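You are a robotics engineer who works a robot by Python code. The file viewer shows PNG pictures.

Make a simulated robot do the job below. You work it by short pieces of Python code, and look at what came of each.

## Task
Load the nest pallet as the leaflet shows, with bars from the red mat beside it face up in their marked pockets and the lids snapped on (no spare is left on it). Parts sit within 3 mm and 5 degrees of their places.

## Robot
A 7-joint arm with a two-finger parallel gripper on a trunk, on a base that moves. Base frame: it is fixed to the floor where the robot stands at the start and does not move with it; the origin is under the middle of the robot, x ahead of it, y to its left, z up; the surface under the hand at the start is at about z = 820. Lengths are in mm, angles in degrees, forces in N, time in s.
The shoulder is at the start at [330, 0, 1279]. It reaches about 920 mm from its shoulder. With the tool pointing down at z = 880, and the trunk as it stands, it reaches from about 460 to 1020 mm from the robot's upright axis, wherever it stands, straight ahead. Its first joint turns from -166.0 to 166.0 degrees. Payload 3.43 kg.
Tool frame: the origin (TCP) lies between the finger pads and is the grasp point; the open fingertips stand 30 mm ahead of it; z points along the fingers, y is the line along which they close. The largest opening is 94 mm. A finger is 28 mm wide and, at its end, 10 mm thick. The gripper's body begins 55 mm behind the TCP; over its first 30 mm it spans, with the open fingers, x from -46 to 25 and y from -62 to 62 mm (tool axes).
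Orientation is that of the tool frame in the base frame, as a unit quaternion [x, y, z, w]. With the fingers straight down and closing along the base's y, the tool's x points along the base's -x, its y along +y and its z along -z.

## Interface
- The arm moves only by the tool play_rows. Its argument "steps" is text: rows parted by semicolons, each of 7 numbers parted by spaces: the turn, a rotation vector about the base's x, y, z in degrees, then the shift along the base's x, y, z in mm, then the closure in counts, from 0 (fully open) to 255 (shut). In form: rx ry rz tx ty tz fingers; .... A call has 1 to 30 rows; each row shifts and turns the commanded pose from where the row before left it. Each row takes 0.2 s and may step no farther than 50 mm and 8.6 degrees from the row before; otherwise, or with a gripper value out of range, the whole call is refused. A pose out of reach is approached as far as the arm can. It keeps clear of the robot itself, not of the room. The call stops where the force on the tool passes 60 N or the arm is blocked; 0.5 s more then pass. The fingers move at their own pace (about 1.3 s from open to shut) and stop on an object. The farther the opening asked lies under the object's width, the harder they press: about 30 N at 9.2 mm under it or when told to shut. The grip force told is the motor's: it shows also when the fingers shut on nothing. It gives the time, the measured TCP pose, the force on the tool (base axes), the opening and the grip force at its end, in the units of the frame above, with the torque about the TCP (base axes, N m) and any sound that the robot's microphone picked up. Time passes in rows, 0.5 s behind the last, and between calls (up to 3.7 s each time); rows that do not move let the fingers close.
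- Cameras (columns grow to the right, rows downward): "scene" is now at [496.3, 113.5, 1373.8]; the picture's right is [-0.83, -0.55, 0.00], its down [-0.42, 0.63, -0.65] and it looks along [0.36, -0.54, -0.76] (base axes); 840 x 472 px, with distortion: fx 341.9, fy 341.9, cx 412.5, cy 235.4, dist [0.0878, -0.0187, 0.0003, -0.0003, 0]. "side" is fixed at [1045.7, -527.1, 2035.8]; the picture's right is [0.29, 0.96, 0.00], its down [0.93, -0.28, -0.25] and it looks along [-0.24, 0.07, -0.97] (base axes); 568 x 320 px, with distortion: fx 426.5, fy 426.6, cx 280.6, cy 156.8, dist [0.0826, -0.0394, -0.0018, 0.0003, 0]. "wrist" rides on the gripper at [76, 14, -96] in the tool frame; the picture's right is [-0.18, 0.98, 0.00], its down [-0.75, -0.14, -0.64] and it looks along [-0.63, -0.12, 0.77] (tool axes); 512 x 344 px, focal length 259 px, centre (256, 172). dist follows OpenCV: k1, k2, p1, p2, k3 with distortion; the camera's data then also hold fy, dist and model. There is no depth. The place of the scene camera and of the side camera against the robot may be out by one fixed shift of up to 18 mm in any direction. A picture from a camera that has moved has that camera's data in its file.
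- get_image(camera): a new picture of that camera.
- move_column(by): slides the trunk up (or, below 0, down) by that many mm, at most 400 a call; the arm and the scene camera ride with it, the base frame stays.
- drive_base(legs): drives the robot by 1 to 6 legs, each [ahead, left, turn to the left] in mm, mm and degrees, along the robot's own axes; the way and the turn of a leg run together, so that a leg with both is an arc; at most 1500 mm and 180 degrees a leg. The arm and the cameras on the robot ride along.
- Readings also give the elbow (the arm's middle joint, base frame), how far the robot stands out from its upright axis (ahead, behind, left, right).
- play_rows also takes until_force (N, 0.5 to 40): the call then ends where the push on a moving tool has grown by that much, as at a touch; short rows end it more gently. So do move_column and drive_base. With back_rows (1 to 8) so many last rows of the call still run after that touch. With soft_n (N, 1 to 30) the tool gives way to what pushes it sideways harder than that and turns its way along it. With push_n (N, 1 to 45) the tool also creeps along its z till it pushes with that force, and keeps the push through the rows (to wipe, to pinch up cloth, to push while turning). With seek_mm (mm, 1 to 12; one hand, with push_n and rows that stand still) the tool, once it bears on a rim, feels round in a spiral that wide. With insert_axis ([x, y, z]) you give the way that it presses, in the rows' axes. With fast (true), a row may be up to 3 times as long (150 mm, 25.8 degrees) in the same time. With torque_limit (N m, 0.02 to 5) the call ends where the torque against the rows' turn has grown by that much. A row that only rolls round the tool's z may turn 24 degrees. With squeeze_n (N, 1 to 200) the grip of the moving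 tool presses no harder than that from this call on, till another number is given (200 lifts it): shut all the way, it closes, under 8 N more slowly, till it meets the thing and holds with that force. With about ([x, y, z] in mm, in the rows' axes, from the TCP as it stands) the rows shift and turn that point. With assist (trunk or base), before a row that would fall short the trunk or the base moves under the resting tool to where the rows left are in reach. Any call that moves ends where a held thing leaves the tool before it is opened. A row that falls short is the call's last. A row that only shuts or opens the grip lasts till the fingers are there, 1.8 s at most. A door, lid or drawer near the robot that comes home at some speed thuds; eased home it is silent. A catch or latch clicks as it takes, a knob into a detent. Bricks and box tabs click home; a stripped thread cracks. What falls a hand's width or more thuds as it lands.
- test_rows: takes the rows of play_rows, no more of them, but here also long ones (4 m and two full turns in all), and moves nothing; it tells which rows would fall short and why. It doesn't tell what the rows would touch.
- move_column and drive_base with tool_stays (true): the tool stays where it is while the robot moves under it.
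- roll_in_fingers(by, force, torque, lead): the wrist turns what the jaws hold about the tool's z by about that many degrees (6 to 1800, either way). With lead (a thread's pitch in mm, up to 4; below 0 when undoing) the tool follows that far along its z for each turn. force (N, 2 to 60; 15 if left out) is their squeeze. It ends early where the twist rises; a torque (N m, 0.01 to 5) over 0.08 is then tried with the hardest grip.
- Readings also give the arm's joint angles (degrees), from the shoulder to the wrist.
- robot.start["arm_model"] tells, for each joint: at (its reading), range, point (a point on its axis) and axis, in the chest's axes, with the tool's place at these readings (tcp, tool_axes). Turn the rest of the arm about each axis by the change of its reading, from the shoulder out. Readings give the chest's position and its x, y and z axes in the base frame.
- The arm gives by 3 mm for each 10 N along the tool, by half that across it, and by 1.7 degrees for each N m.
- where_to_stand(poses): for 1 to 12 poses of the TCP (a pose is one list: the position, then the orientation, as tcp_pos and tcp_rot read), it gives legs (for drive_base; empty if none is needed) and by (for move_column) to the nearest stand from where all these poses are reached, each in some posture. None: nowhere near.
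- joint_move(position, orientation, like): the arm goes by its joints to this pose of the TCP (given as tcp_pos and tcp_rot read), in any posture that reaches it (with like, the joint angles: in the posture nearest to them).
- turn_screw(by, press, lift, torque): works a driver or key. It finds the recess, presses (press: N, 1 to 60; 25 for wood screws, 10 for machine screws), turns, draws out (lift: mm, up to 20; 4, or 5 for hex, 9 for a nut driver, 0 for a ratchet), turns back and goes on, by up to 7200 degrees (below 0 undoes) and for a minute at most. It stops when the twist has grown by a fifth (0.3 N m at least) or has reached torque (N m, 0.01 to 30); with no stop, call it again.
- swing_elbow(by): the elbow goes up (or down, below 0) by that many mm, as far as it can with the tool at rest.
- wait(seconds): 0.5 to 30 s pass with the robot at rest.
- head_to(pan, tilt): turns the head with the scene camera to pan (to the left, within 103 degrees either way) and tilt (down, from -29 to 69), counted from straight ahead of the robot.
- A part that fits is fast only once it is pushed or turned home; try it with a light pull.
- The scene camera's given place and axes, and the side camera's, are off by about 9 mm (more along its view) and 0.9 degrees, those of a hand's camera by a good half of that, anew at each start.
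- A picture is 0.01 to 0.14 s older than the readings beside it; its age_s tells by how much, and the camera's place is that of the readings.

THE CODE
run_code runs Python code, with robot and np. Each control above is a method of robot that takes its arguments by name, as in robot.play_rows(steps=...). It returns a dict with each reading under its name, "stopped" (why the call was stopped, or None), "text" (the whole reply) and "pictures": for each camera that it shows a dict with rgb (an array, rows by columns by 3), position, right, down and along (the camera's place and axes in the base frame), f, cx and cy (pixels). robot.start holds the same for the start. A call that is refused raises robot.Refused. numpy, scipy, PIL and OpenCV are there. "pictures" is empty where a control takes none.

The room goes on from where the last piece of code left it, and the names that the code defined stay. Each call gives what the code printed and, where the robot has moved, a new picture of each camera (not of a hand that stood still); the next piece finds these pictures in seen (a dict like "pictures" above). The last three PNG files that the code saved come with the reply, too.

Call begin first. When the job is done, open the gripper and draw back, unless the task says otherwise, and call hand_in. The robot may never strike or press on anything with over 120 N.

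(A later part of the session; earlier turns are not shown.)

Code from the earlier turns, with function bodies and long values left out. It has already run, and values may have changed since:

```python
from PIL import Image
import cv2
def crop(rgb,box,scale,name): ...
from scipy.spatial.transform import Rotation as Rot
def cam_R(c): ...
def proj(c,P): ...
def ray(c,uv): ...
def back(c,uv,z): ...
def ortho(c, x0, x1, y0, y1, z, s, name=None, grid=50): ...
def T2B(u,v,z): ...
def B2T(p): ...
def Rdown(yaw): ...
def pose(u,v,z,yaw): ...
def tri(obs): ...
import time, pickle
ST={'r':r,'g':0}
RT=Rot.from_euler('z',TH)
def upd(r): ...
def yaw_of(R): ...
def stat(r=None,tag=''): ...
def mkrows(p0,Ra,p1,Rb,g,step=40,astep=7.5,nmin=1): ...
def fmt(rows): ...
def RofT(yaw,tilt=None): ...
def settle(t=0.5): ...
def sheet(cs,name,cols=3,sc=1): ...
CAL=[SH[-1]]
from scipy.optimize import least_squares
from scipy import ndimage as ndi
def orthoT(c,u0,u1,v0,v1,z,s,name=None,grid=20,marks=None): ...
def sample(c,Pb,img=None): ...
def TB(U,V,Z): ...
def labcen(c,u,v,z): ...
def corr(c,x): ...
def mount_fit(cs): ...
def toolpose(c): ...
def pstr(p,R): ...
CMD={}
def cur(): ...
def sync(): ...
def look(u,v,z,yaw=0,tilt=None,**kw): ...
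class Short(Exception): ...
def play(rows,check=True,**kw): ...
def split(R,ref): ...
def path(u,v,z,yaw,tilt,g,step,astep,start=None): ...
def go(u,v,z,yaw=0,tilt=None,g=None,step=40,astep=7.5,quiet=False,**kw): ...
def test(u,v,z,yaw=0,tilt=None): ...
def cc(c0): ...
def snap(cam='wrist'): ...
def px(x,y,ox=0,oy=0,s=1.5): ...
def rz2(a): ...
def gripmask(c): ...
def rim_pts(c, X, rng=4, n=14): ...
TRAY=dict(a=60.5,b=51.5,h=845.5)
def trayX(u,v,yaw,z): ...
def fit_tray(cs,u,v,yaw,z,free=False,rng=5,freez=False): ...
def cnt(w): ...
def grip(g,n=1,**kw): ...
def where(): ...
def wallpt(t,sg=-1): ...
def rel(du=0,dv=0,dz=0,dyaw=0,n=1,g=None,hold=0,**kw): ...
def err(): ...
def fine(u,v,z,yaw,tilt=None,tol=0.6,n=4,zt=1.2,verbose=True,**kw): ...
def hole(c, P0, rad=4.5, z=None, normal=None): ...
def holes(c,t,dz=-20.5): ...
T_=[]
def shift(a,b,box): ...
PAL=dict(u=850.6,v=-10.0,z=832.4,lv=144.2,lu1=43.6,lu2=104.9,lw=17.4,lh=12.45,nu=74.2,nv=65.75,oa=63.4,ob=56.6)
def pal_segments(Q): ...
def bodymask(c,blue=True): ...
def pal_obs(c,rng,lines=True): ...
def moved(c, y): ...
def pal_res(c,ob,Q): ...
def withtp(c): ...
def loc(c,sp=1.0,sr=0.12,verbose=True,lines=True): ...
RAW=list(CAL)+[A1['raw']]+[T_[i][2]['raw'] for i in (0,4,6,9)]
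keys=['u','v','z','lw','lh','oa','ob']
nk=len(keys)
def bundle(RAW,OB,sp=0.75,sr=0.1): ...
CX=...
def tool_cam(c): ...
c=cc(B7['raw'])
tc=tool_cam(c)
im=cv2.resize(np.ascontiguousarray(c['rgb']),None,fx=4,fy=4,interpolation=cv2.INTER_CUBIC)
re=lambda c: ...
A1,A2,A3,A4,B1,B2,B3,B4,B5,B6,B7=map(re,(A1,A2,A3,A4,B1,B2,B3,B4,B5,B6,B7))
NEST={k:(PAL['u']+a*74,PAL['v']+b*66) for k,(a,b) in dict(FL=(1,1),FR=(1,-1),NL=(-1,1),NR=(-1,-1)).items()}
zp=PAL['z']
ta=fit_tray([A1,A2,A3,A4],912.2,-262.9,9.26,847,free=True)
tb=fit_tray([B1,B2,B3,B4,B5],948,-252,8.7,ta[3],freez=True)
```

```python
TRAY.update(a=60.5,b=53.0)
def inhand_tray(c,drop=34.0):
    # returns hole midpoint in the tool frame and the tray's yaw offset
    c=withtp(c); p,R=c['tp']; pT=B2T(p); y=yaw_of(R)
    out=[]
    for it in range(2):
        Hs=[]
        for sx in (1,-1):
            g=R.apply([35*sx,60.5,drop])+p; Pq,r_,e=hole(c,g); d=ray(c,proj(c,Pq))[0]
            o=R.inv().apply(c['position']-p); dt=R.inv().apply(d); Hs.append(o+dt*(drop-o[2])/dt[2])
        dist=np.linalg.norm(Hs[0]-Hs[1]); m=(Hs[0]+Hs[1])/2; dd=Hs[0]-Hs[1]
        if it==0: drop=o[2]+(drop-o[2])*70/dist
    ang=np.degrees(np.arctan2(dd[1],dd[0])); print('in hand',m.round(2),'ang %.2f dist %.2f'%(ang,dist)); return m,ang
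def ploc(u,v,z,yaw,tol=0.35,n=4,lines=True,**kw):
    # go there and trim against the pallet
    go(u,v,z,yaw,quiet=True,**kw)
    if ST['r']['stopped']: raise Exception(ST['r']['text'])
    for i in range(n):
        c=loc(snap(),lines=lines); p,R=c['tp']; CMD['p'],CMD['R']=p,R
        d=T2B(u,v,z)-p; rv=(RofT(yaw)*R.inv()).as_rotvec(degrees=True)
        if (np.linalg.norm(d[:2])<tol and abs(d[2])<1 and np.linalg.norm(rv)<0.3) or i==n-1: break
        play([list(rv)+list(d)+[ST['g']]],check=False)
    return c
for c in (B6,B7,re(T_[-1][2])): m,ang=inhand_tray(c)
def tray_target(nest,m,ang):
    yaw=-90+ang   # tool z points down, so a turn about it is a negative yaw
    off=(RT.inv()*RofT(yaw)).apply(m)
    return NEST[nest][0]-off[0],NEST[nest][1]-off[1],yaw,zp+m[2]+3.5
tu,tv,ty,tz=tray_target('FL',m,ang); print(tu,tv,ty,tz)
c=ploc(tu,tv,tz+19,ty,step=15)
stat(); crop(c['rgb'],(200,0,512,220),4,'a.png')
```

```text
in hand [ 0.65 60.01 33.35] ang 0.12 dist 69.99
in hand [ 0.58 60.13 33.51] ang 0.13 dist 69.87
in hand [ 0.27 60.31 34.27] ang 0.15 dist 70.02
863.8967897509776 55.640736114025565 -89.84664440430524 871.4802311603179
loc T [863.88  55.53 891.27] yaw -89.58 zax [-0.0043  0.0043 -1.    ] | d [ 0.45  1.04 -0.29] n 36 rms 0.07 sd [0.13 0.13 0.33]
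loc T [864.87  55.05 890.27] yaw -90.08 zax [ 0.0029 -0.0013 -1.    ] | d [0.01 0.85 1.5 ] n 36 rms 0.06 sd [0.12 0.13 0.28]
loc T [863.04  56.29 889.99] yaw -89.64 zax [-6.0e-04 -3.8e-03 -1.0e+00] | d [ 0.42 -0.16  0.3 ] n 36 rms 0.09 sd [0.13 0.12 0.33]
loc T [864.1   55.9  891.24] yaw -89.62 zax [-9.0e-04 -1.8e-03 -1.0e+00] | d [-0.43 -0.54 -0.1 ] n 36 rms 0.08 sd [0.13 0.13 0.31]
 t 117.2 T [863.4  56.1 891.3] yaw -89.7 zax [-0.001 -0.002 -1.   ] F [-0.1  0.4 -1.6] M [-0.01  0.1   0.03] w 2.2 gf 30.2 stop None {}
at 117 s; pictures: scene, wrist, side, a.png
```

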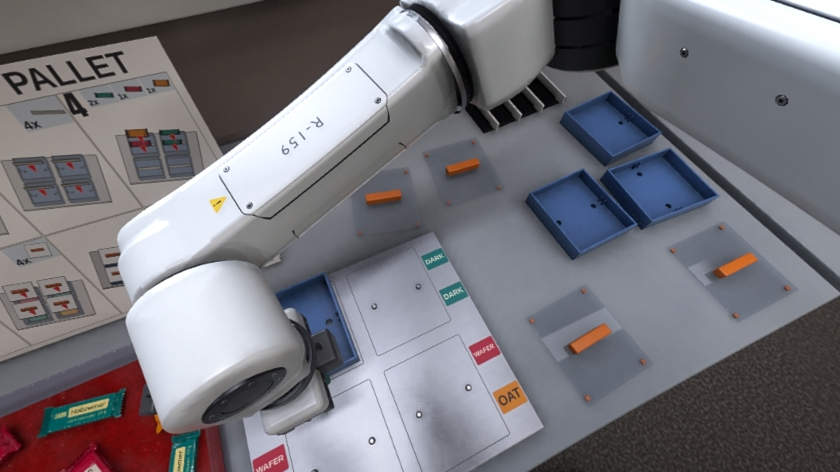

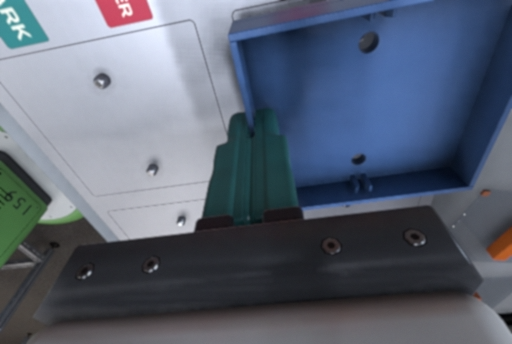

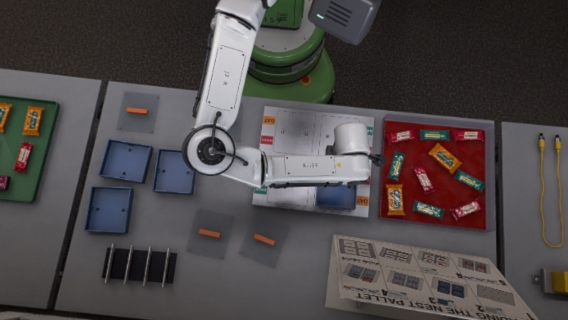

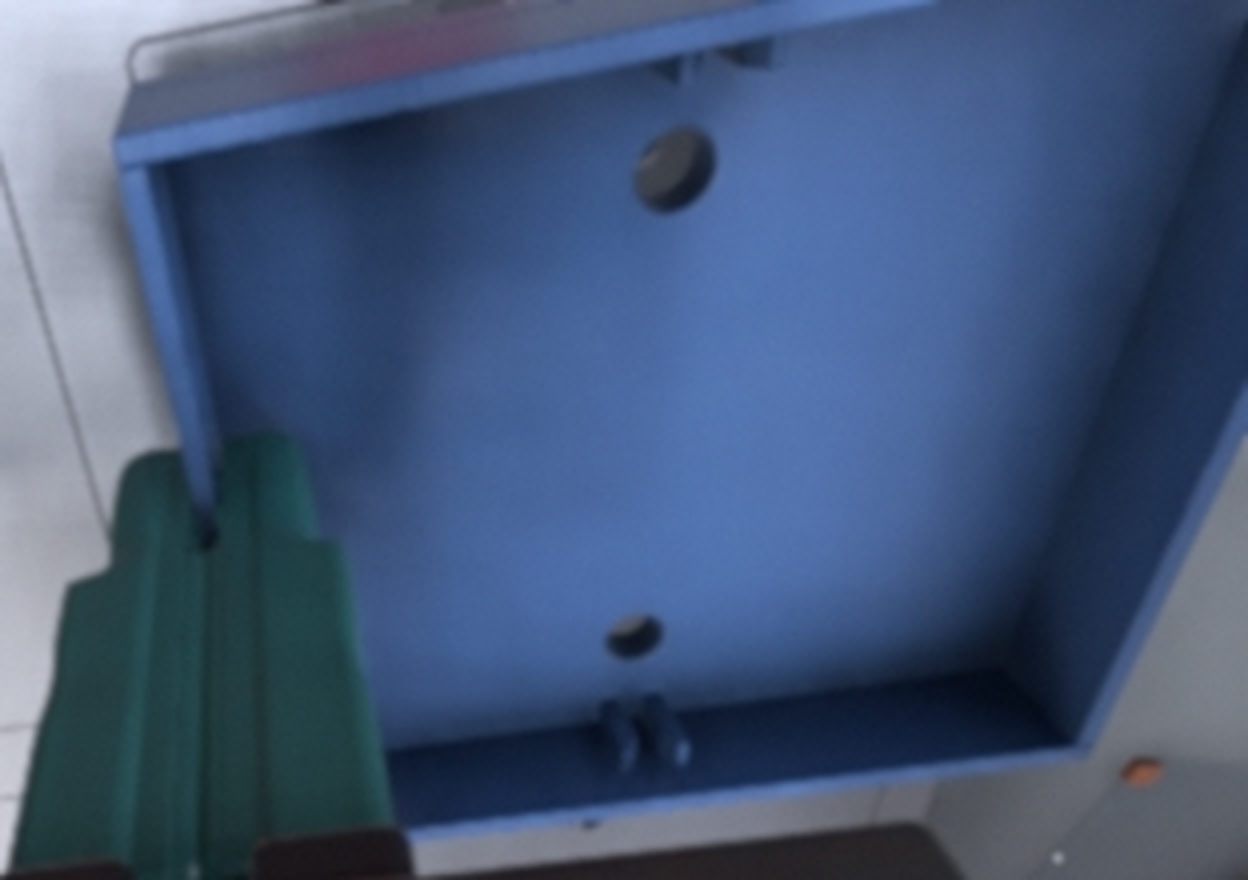

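```python
r=rel(dz=-10,n=4,until_force=4); stat()
c1=loc(snap())
if not r['stopped']:
    r=rel(dz=-12,n=6,until_force=4); stat(); print(r['text'])
c2=loc(snap()); inhand_tray(c2)
sheet([c1['rgb'][:220,200:],c2['rgb'][:220,200:]],'a.png',cols=2,sc=2.4)
```

```text
t 118.4 T [864.3  56.1 879.9] yaw -89.7 zax [-0.001 -0.002 -1.   ] F [ 0.5 -0.9 -1.9] M [-0.02  0.07  0.  ] w 2.2 gf 30.1 stop None {}
loc T [864.17  55.36 880.95] yaw -89.64 zax [ 8.e-04 -2.e-03 -1.e+00] | d [-0.08  0.86 -0.97] n 33 rms 0.08 sd [0.12 0.11 0.34]
 t 119.9 T [863.7  56.5 874.6] yaw -89.7 zax [ 0.001 -0.003 -1.   ] F [-0.4 -0.7 -1.5] M [0.02 0.02 0.02] w 2.2 gf 30.0 stop stopped in row 5: the force on the tool changed by as much as was asked; the commanded pose now lies on the row's line, as far along as the tool got {}
time_s: 119.9
tcp_pos: [817.1, -285.5, 874.6]
tcp_rot: [0.832, 0.554, -0.001, 0.001]
wrist_force: [-0.6, -0.5, -1.5]
wrist_torque: [0.03, 0.01, 0.02]
gripper_width: 2.2
grasp_force: 30.0
joint angles: [13.5, 80.1, -113.4, 109.3, -107.9, 71.9, 10.7]
elbow: [780.4, -594.5, 1195.9]
joints allow a turn about the tool's z of: [190.0, -190.0]
trunk travel left (down, up): [-468.0, 142.0]
robot x, y, heading: [162.9, -279.0, -22.7]
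stands out: [765.0, 450.0, 351.0, 344.0]
chest position: [468.7, -407.0, 1272.1]
chest axes: [[0.9223, -0.3865, -0.0002], [0.3865, 0.9223, -0.0001], [0.0002, 0.0, 1.0]]
head pan, tilt: [-25.0, 62.1]
stopped in row 5: the force on the tool changed by as much as was asked; the commanded pose now lies on the row's line, as far along as the tool got
loc T [864.49  56.1  874.87] yaw -89.68 zax [ 0.001  -0.0025 -1.    ] | d [0.37 0.35 0.44] n 28 rms 0.15 sd [0.12 0.12 0.31]
in hand [ 0.89 60.69 33.37] ang -0.04 dist 70.00
at 120 s; pictures: scene, wrist, side, a.png
```

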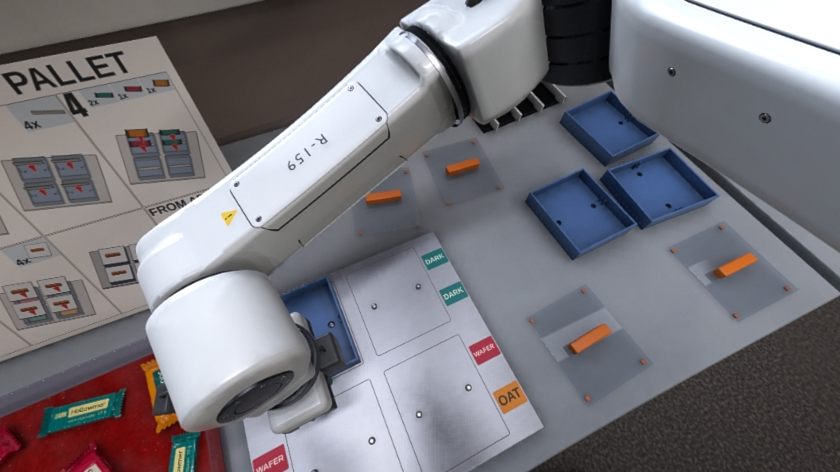

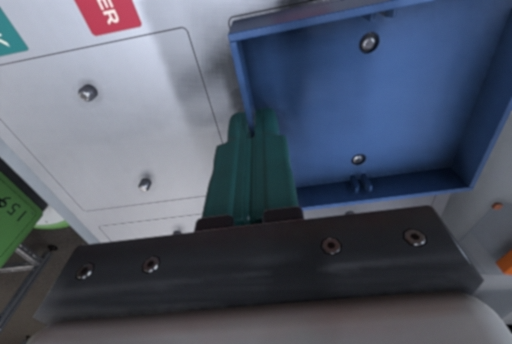

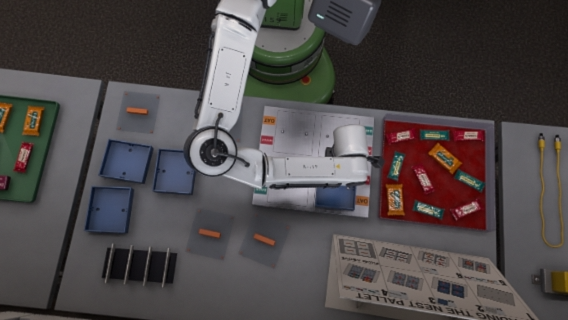

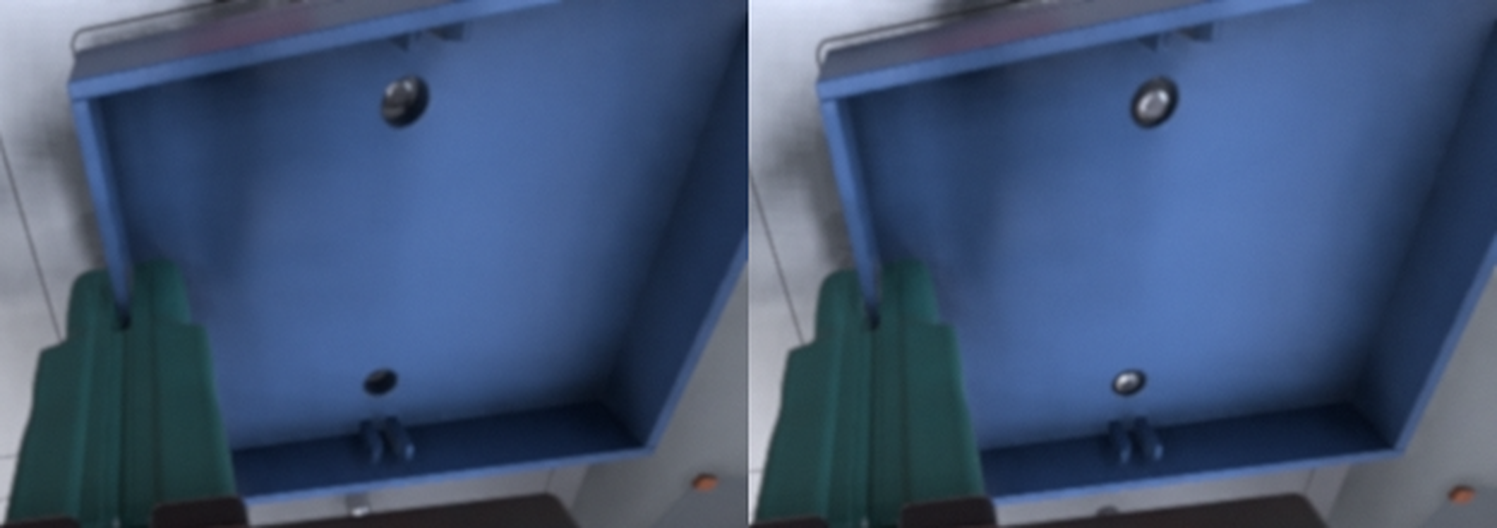

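```python
for i in range(5):
    rel(dz=-1.0,hold=2); c=loc(snap()); print('  cmd',B2T(CMD['p']).round(2),'F',B2T(ST['r']['mean force']).round(1),'M',B2T(ST['r']['wrist_torque']).round(2))
    if ST['r']['mean force'][2]>8: break
inhand_tray(c)
crop(c['rgb'],(200,0,512,220),4,'a.png')
```

```text
loc T [863.92  55.98 874.72] yaw -89.76 zax [ 2.e-03  2.e-04 -1.e+00] | d [0.49 1.44 0.43] n 29 rms 0.13 sd [0.11 0.1  0.29]
  cmd [864.12  55.75 873.43] F [ 0.4 -0.8  1. ] M [ 0.07  0.02 -0.05]
loc T [863.93  56.14 874.65] yaw -89.67 zax [ 1.2e-03  1.0e-04 -1.0e+00] | d [0.39 1.57 0.44] n 29 rms 0.14 sd [0.11 0.1  0.28]
  cmd [864.12  55.75 872.43] F [-0.  -1.2  3.9] M [ 0.22  0.01 -0.05]
loc T [863.79  55.73 874.74] yaw -89.69 zax [ 2.e-03  2.e-04 -1.e+00] | d [0.4  1.33 0.48] n 29 rms 0.13 sd [0.11 0.1  0.29]
  cmd [864.12  55.75 871.43] F [0.7 0.  6. ] M [-0.37 -0.04 -0.03]
loc T [863.91  55.95 874.65] yaw -89.65 zax [ 3.e-04  0.e+00 -1.e+00] | d [0.41 1.45 0.38] n 29 rms 0.13 sd [0.11 0.1  0.29]
  cmd [864.12  55.75 870.43] F [-2.  -0.9  9. ] M [ 0.37 -0.03 -0.04]
in hand [ 1.95 60.7  33.17] ang 0.10 dist 69.99
at 123 s; pictures: scene, wrist, side, a.png
```

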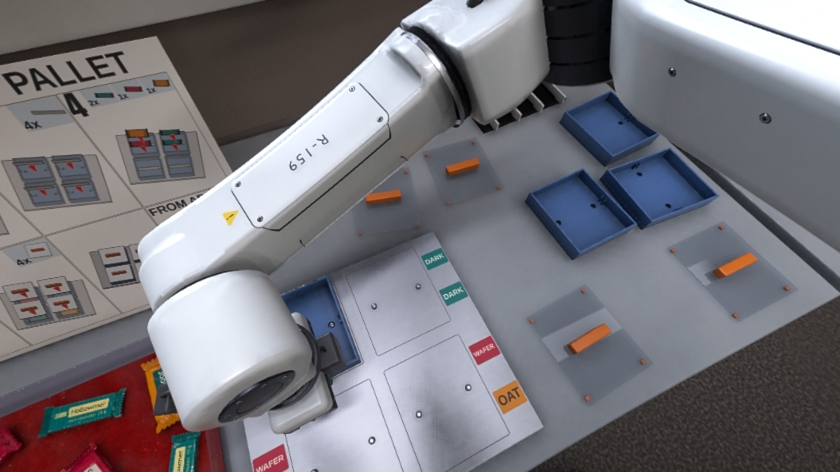

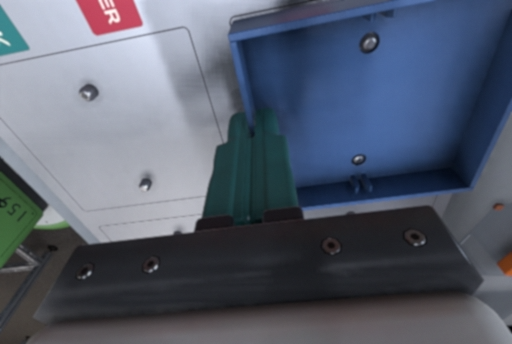

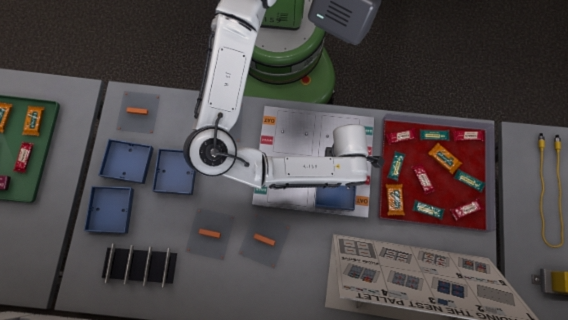

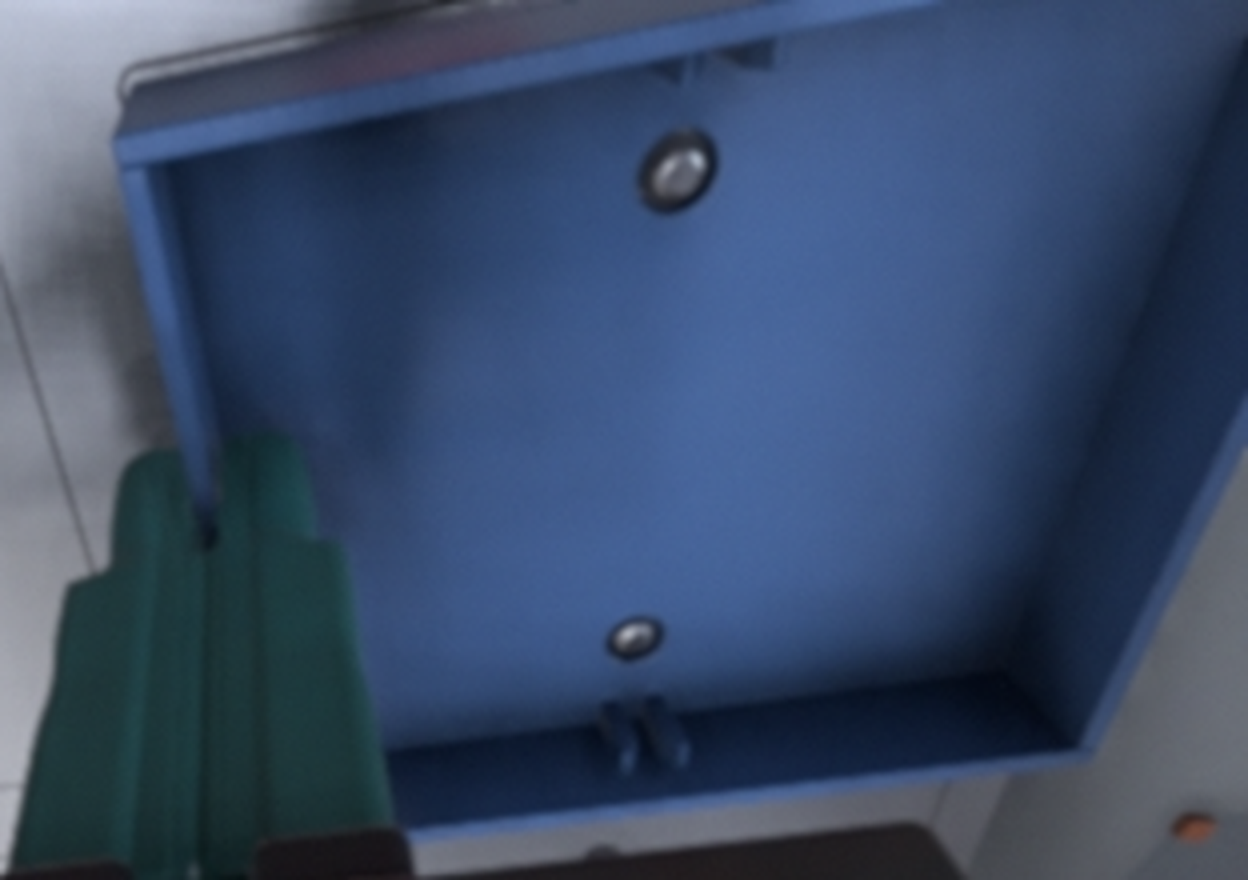

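```python
rel(dz=3.3,hold=1); grip(cnt(18)); stat()
rel(dz=55,n=4); stat()
D1=look(900,70,960,-90); D1=loc(D1)
tFL=fit_tray([D1],*NEST['FL'],0,860.5,freez=True)
go(880,-300,980,-60)
E1=look(920,-400,985,0,[0,12,0])
t2=fit_tray([E1],930,-403,1.8,847.4)
sheet([D1,E1],'a.png',cols=2,sc=1.5)
print(ST['r']['joint angles'],ST['r']['elbow'])
```

```text
t 124.3 T [863.5  56.1 873.4] yaw -90.1 zax [ 0.001  0.002 -1.   ] F [-0.8  0.  -0.3] M [-0.01 -0.01 -0.02] w 18.4 gf 0.2 stop None {}
 t 125.6 T [862.9  56.3 929.3] yaw -90.1 zax [ 0.003  0.001 -1.   ] F [-0.1  0.4 -0.4] M [ 0.01 -0.02  0.02] w 18.4 gf 0.0 stop None {}
T [898.76  70.45 962.25] yaw -90.14 zax [ 1.e-04  5.e-04 -1.e+00] | read [897.8  70.4 962.9]
loc T [899.09  69.51 962.65] yaw -90.18 zax [ 0.0014  0.001  -1.    ] | d [ 0.33 -0.94  0.4 ] n 68 rms 0.07 sd [0.19 0.19 0.23]
tray [ 9.2414e+02  5.5600e+01 -3.0000e-02  8.6123e+02  6.0500e+01  5.3000e+01] n [[14, 6, 10, 8]] rms 0.10
 t 129.5 T [ 880.2 -300.   980.1] yaw -60.3 zax [-0.006  0.008 -1.   ] F [-0.1 -0.4 -0.2] M [ 0.02 -0.01 -0.02] w 18.4 gf 0.1 stop None {}
T [ 919.18 -399.86  985.08] yaw -0.16 zax [-2.097e-01 -2.000e-04 -9.778e-01] | read [ 919.9 -399.5  985.9]
tray [ 930.25 -402.36    2.01  847.4    60.5    53.  ] n [[4, 14, 12, 6]] rms 0.22
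[77.7, 101.7, -116.3, 104.9, -79.5, 73.1, -158.5] [433.1, -774.8, 1332.3]
at 132 s; pictures: scene, wrist, side, a.png
```

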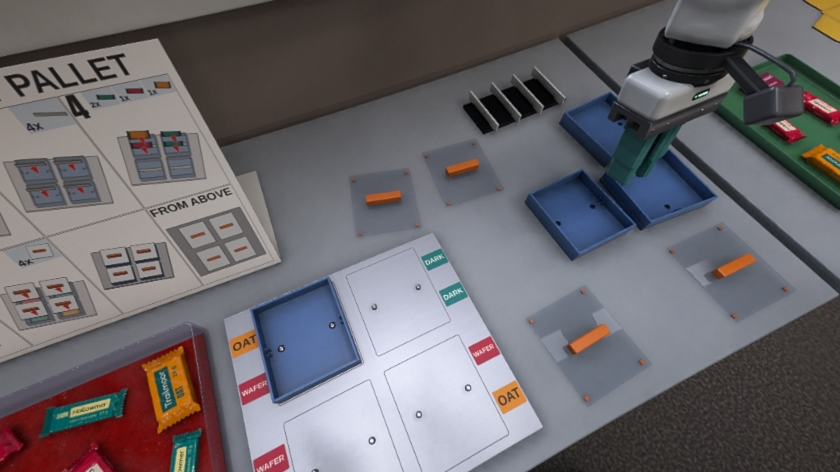

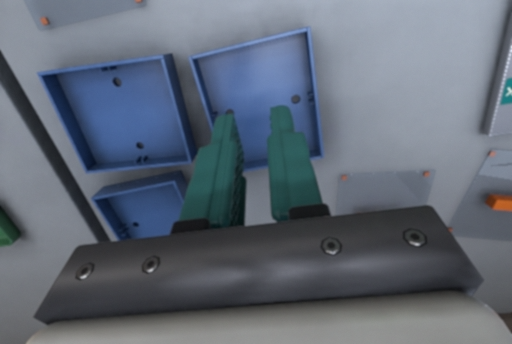

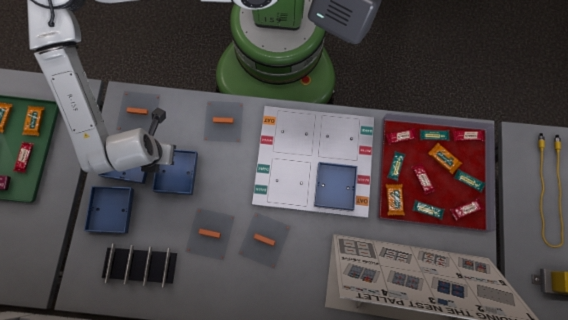

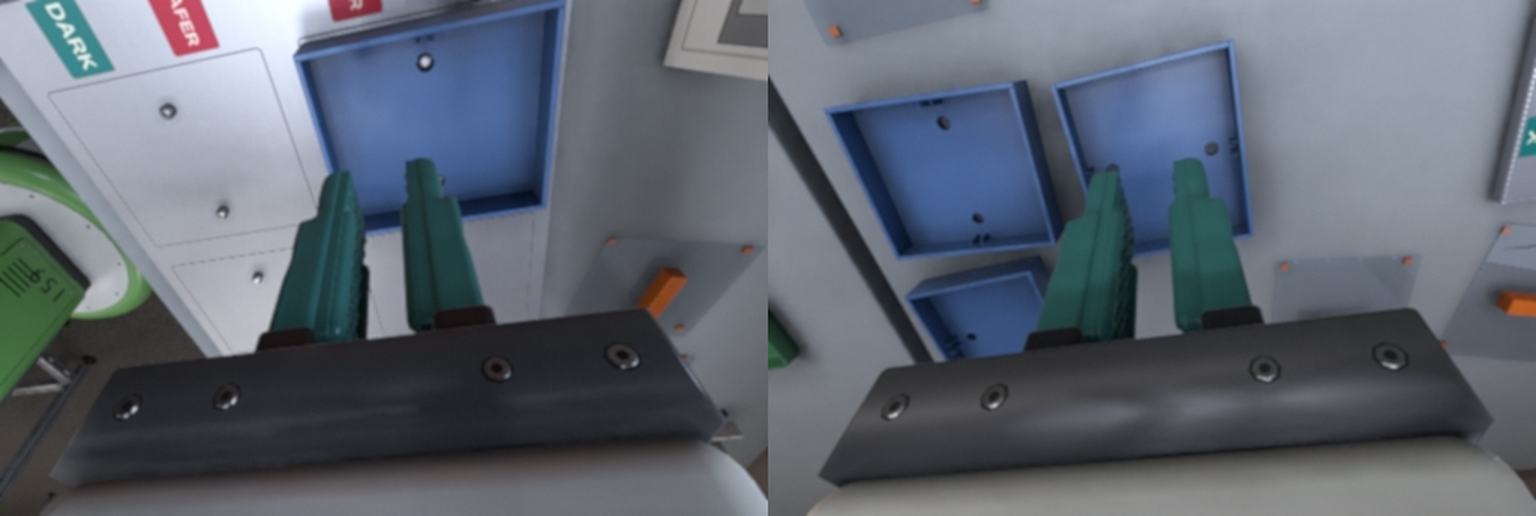

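```python
def wp(t): return t[:2]+rz2(t[2])@[-TRAY['a'],0]
def pick_tray(t):
    w=wp(t)
    go(w[0],w[1],935,t[2]-90,g=cnt(24),quiet=True); go(w[0],w[1],890,t[2]-90,step=15,quiet=True); settle()
    c=snap(); p,R=toolpose(c); tt=fit_tray([c],*t[:4])
    assert np.linalg.norm(tt[:2]-t[:2])<4, 'tray moved'
    # move relative to what this picture shows
    d=np.r_[wp(tt),861]-B2T(p); dy=tt[2]-90-split(R,t[2]-90)[0]; print('rel',d.round(2),round(dy,2))
    d[2]=861-B2T(CMD['p'])[2]*0.5-B2T(p)[2]*0.5
    rel(d[0],d[1],0,dy)
    r=rel(0,0,d[2],n=4,until_force=6); stat()
    assert not r['stopped']
    grip(255); settle(); stat()
    assert 1<ST['r']['gripper_width']<4
    rel(dz=15,n=3); rel(dz=50,n=3); settle(); stat()
    c=snap(); return c,inhand_tray(c)
c,(m,ang)=pick_tray(t2)
```

```text
tray [ 930.63 -401.23    2.04  847.4    60.5    53.  ] n [[12, 14, 3, 8]] rms 0.35
rel [  1.14   0.54 -30.2 ] 0.14
 t 138.9 T [ 871.  -404.5  861.6] yaw -87.9 zax [-0.003  0.002 -1.   ] F [-0.5  0.3 -0.2] M [-0.02 -0.01  0.01] w 24.3 gf 0.1 stop None {}
 t 140.4 T [ 871.1 -404.6  862. ] yaw -87.9 zax [-0.003  0.002 -1.   ] F [ 0.5 -1.1 -0.4] M [ 0.02 -0.06 -0.06] w 2.3 gf 30.3 stop None {}
 t 142.9 T [ 871.5 -403.6  924.7] yaw -87.9 zax [-0.006  0.002 -1.   ] F [-0.1 -0.4 -1.5] M [-0.01  0.13 -0.01] w 2.3 gf 30.2 stop None {}
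in hand [ 0.36 60.13 33.1 ] ang 0.03 dist 69.99
at 143 s; pictures: scene, wrist, side
```

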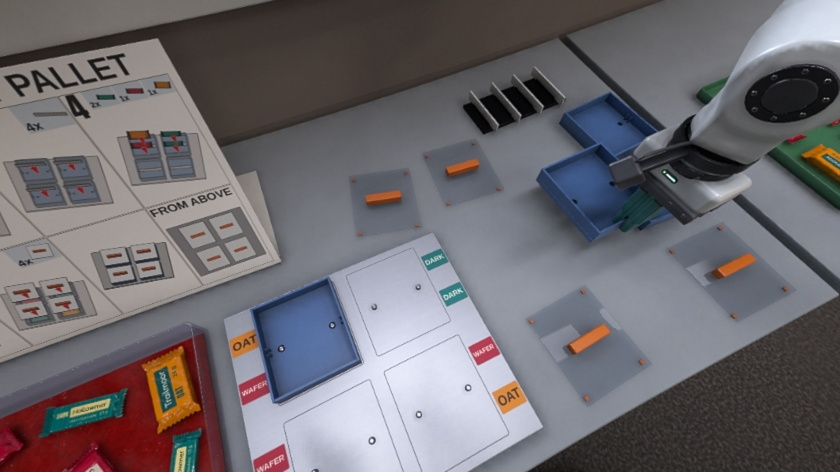

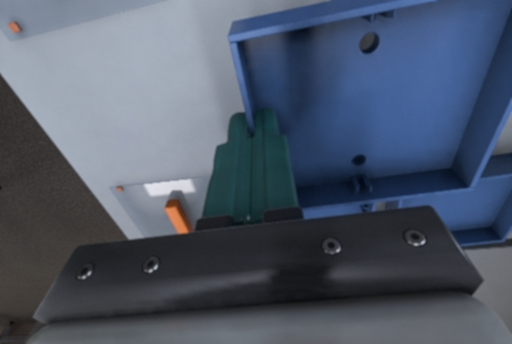

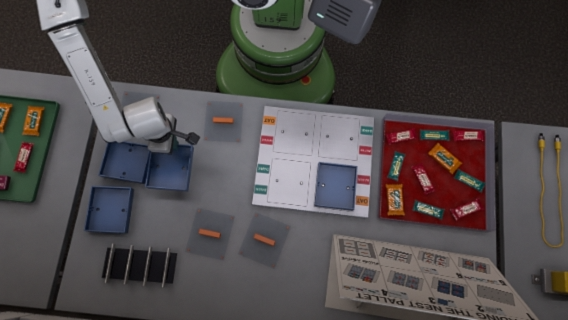

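```python
def ploc(u,v,z,yaw,tol=0.4,n=4,lines=True,gain=0.7,locf=None,**kw):
    go(u,v,z,yaw,quiet=True,**kw)
    if ST['r']['stopped']: raise Exception(ST['r']['text'])
    for i in range(n):
        settle(); c=(locf or loc)(snap()); p,R=c['tp']; CMD['p'],CMD['R']=p,R
        d=T2B(u,v,z)-p; rv=(RofT(yaw)*R.inv()).as_rotvec(degrees=True)
        if (np.linalg.norm(d[:2])<tol and abs(d[2])<1.2 and abs(rv[2])<0.3 and np.linalg.norm(rv)<0.5) or i==n-1: break
        play([list(gain*rv)+list(gain*d)+[ST['g']]],check=False)
    return c
def place_tray(nest,m,ang):
    tu,tv,ty,_=tray_target(nest,m,ang); tz=zp+m[2]+7.0; print('target',tu,tv,ty,tz)
    go(tu,tv,925,ty,quiet=True); print(ST['r']['joint angles'],ST['r']['elbow'])
    c=ploc(tu,tv,tz+14,ty,step=15)
    r=rel(dz=-18,n=9,until_force=5); stat()
    c=loc(snap()); crop(c['rgb'],(200,0,512,220),3,'a.png')
    return B2T(c['tp'][0])[2]-tz
print(place_tray('FR',m,ang))
```

```text
target 864.0775743623153 -76.31859009108707 -89.96976182797589 873.8131842964237
[38.9, 83.9, -112.0, 126.6, -108.5, 76.1, 1.2] [673.5, -714.8, 1221.1]
loc T [863.28 -76.84 888.06] yaw -89.81 zax [ 0.0018  0.0056 -1.    ] | d [ 0.1  -0.36  0.61] n 36 rms 0.11 sd [0.12 0.14 0.31]
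loc T [864.46 -77.05 888.46] yaw -90.31 zax [-0.0037 -0.0021 -1.    ] | d [-0.06  0.76 -0.06] n 37 rms 0.10 sd [0.11 0.14 0.29]
loc T [863.76 -75.79 888.47] yaw -89.79 zax [ 0.0038  0.0016 -1.    ] | d [ 0.31 -0.34 -0.97] n 34 rms 0.09 sd [0.12 0.15 0.32]
loc T [864.29 -76.4  887.93] yaw -89.80 zax [ 4.0e-04  1.7e-03 -1.0e+00] | d [-0.02 -0.91  1.4 ] n 37 rms 0.11 sd [0.11 0.14 0.29]
 t 152.5 T [863.  -75.6 874.5] yaw -89.8 zax [ 0.001  0.002 -1.   ] F [-0.1  0.6 -0.2] M [-0.02  0.07  0.02] w 2.3 gf 30.1 stop stopped in row 9: the force on the tool changed by as much as was asked; the commanded pose now lies on the row's line, as far along as the tool got {}
loc T [864.35 -76.65 874.44] yaw -89.79 zax [ 0.0019  0.001  -1.    ] | d [-0.11  1.    0.89] n 27 rms 0.12 sd [0.12 0.12 0.28]
0.6278283938379445
at 152 s; pictures: scene, wrist, side, a.png
```

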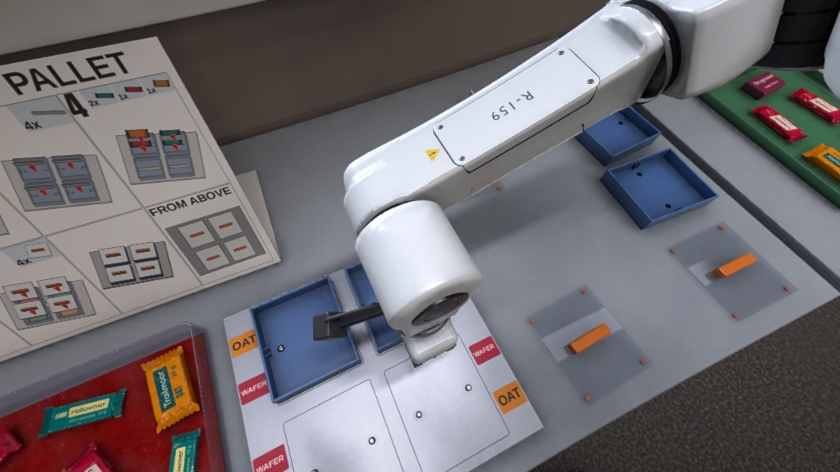

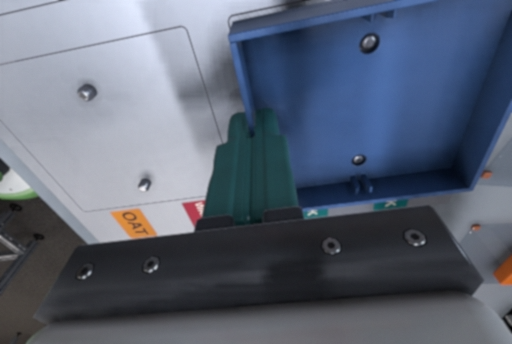

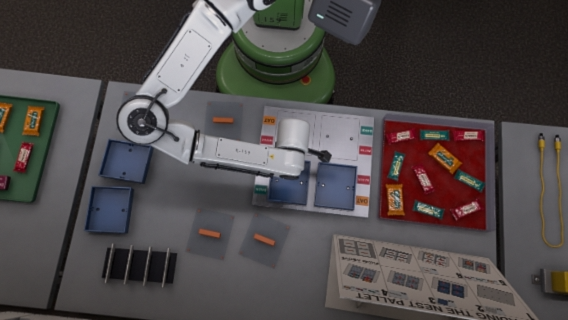

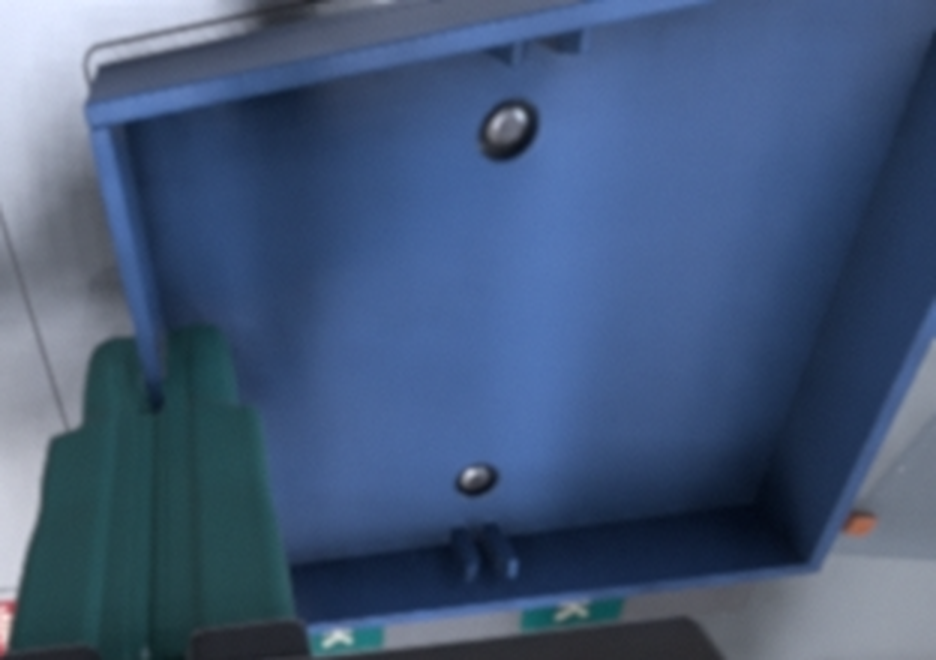

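```python
def release(w=18,up=55):
    grip(cnt(w)); r=rel(dz=12,n=2); r=rel(dz=up-12,n=3); stat()
release()
go(900,-300,980,-90)
E2=look(930,-510,975,-90)
E3=look(1000,-530,975,-90)
t3=fit_tray([E2,E3],916.5,-547,-92.8,847.4)
orthoT(E3,830,1140,-660,-460,847.4,3,'a.png')
print(ST['r']['joint angles'],ST['r']['elbow'])
```

```text
t 155.2 T [864.5 -77.8 929. ] yaw -89.8 zax [ 0.001  0.002 -1.   ] F [0.3 0.5 0.3] M [-0.02 -0.02 -0.02] w 18.5 gf 0.1 stop None {}
 t 156.9 T [ 901.  -299.4  981.5] yaw -90.2 zax [-0.002 -0.003 -1.   ] F [0.8 0.2 0.7] M [ 0.01 -0.04 -0.02] w 18.5 gf 0.1 stop None {}
T [ 930.18 -509.98  977.58] yaw -90.30 zax [-0.0033 -0.0018 -1.    ] | read [ 929.3 -509.5  977.7]
T [ 999.74 -528.61  977.37] yaw -90.33 zax [-0.0058 -0.0013 -1.    ] | read [1000.  -528.2  977.8]
tray [ 914.93 -546.44  -93.08  847.4    60.5    53.  ] n [[4, 14, 10, 9], [8, 14, 6, 12]] rms 0.74
[79.8, 95.8, -112.7, 81.4, -80.4, 68.9, -90.8] [418.7, -778.3, 1295.5]
at 160 s; pictures: scene, wrist, side, a.png
```

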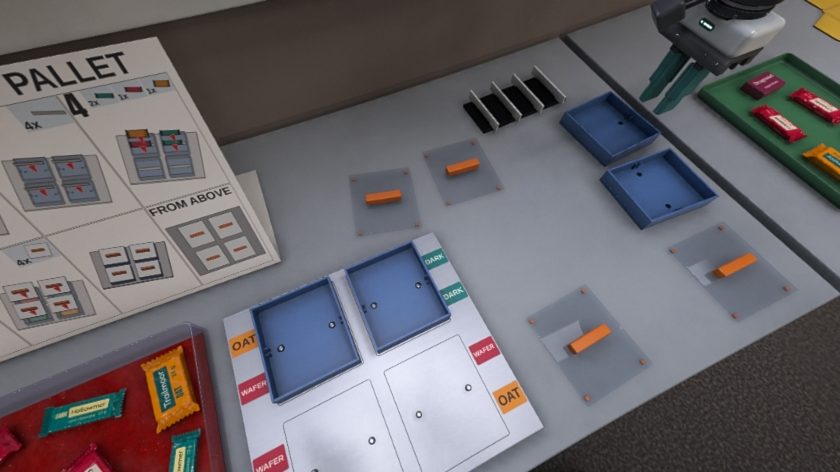

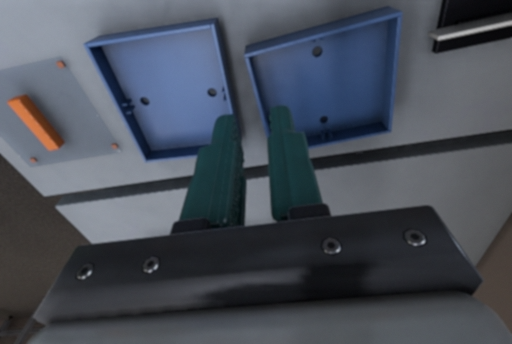

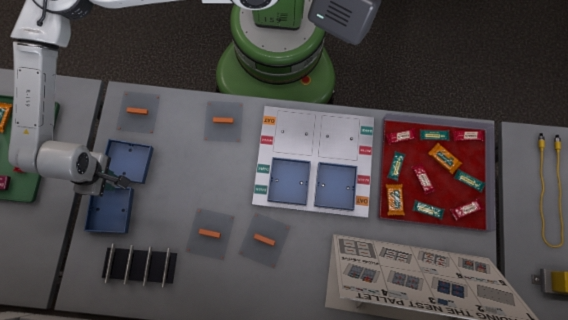

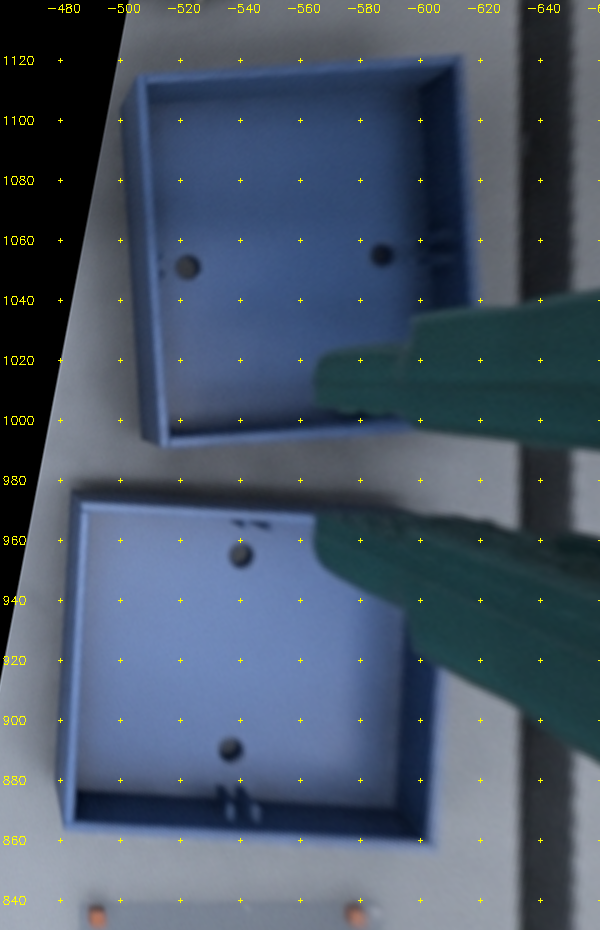

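```python
t4=fit_tray([E3],1056,-563,3.4,847.4)
w=wp(t3); go(w[0],w[1],975,t3[2]-90); print(ST['r']['joint angles'],ST['r']['elbow'])
c,(m,ang)=pick_tray(t3)
```

```text
tray [1056.28 -563.87    3.71  847.4    60.5    53.  ] n [[14, 11, 12, 7]] rms 0.25
 t 163.4 T [ 917.4 -484.4  975.3] yaw 176.7 zax [-0.001  0.004 -1.   ] F [-0.4 -0.3 -0.5] M [0.01 0.01 0.05] w 18.5 gf 0.2 stop None {}
[88.1, 103.2, -118.5, 102.0, -81.1, 59.9, 11.7] [370.6, -759.4, 1338.1]
tray [ 915.5  -545.29  -93.27  847.4    60.5    53.  ] n [[12, 11, 2, 8]] rms 0.23
rel [  1.58   0.27 -29.08] 0.21
 t 168.3 T [ 919.2 -484.3  860.3] yaw 177.1 zax [-0.001  0.006 -1.   ] F [ 0.4  0.2 -0.4] M [-0.05 -0.01  0.01] w 24.5 gf 0.1 stop None {}
 t 169.5 T [ 918.6 -484.3  861.6] yaw 177.1 zax [-0.001  0.004 -1.   ] F [-0.5  0.1 -0.1] M [-0.06  0.09 -0.01] w 2.3 gf 29.5 stop None {}
 t 172.1 T [ 919.3 -484.4  925.7] yaw 177.1 zax [ 0.001  0.008 -1.   ] F [ 0.   0.  -1.8] M [0.08 0.01 0.  ] w 2.3 gf 30.3 stop None {}
in hand [ 0.26 60.1  33.71] ang 0.13 dist 69.99
at 172 s; pictures: scene, wrist, side
```

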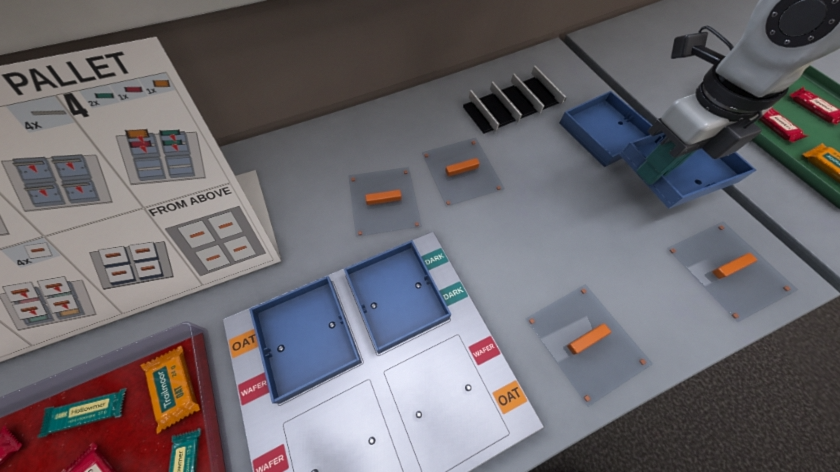

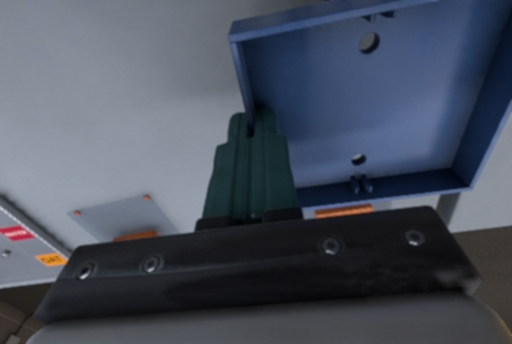

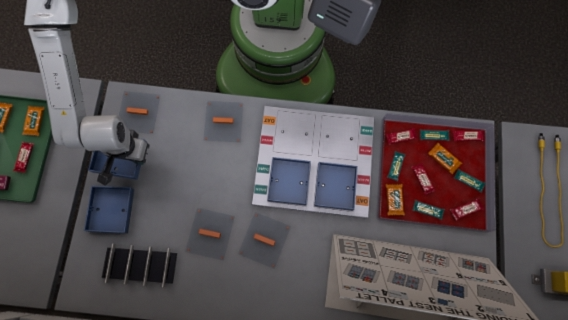

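```python
go(860,-330,940,-90); print(ST['r']['joint angles'],ST['r']['elbow'])
tu,tv,ty,_=tray_target('NL',m,ang); tz=zp+m[2]+7.3; print(tu,tv,ty,tz)
go(tu+60,tv,925,ty); settle(); c=loc(snap()); CMD['p'],CMD['R']=c['tp']; print(ST['r']['joint angles'],ST['r']['elbow'])
test(tu,tv,tz,ty); test(tu,tv-132,tz,ty)
go(tu,tv,925,ty); go(tu,tv,tz+15,ty,step=15); settle(); c=loc(snap()); print(ST['r']['joint angles'],ST['r']['elbow'])
```

```text
t 175.0 T [ 858.9 -328.9  941.7] yaw -90.1 zax [-0.009 -0.003 -1.   ] F [ 1.2  0.1 -2. ] M [0.02 0.1  0.04] w 2.3 gf 29.9 stop None {}
[77.7, 103.5, -123.8, 125.8, -98.7, 55.5, -42.9] [433.3, -773.0, 1342.8]
716.1110892384204 55.681482296461255 -89.87464381681224 874.7185334080775
 t 177.3 T [772.9  55.8 924. ] yaw -90.0 zax [-0.003 -0.005 -1.   ] F [ 0.1 -0.2 -1.2] M [-0.01  0.08 -0.02] w 2.3 gf 30.1 stop None {}
loc T [772.52  55.94 924.77] yaw -89.90 zax [-0.0029 -0.     -1.    ] | d [-1.19  0.27  0.33] n 9 rms 0.02 sd [0.48 0.26 1.05]
[11.1, 74.7, -106.6, 124.2, -111.8, 85.4, 26.4] [786.3, -574.4, 1171.4]
every row is in reach
every row is in reach
 t 178.7 T [716.5  55.2 925.2] yaw -90.0 zax [-0.002 -0.003 -1.   ] F [ 0.7 -1.  -1.5] M [0.05 0.06 0.02] w 2.3 gf 30.2 stop None {}
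 t 179.7 T [717.5  55.9 890.6] yaw -90.0 zax [-0.004 -0.002 -1.   ] F [ 0.3 -0.4 -2.2] M [-0.02  0.11 -0.03] w 2.3 gf 30.0 stop None {}
no pallet features
[6.4, 69.1, -111.5, 126.4, -119.2, 86.3, 35.1] [783.4, -544.6, 1133.4]
at 180 s; pictures: scene, wrist, side
```

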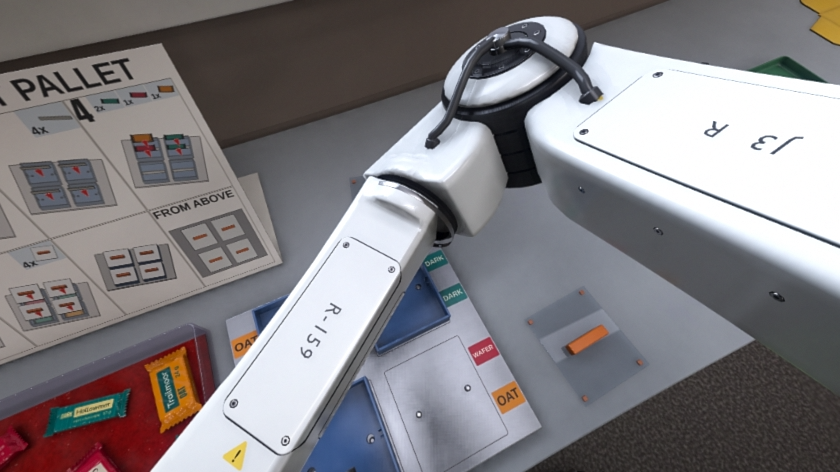

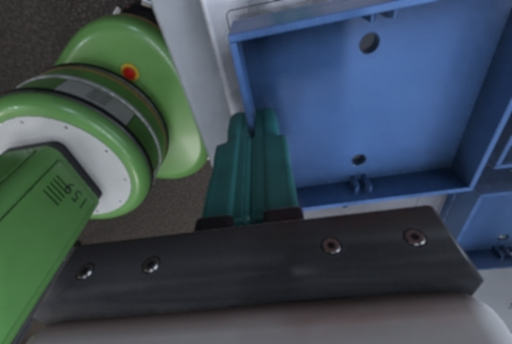

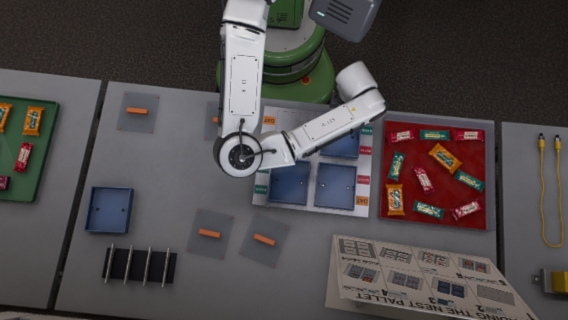

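```python
def corner_off(c,nest,show=None):
    u0=NEST[nest][0]-PAL['oa']; v0=NEST[nest][1]+PAL['ob']
    gr=np.asarray(c['rgb'],np.float32).mean(2); d=np.arange(-4,4.01,0.1)
    def line(Pb):
        p=sample(c,Pb,gr).mean(1); q=ndi.gaussian_filter1d(p,5,order=2,mode='nearest'); q[:6]=0;q[-6:]=0; return d[np.argmax(q)],q.max()
    Dm,Tm=np.meshgrid(u0+d,v0-np.linspace(3,6,6),indexing='ij'); a=line(TB(Dm,Tm,zp))
    Dm,Tm=np.meshgrid(v0+d,u0+np.linspace(4,18,15),indexing='ij'); b=line(TB(Tm,Dm,zp))
    if show: orthoT(c,u0-18,u0+40,v0-45,v0+15,zp,14,show,grid=10,marks=[(u0,v0)])
    print('corner seen off by',a,b); return a[0],b[0]
print(pstr(*toolpose(c)),B2T(CMD['p']))
corner_off(c,'NL','a.png')
```

```text
T [717.33  54.38 890.3 ] yaw -89.94 zax [-4.1e-03 -7.0e-04 -1.0e+00] [716.10997945  55.68175966 889.71705283]
corner seen off by (np.float64(-1.3999999999999977), np.float32(0.40784287)) (np.float64(-1.4999999999999978), np.float32(nan))
at 180 s; pictures: a.png
```

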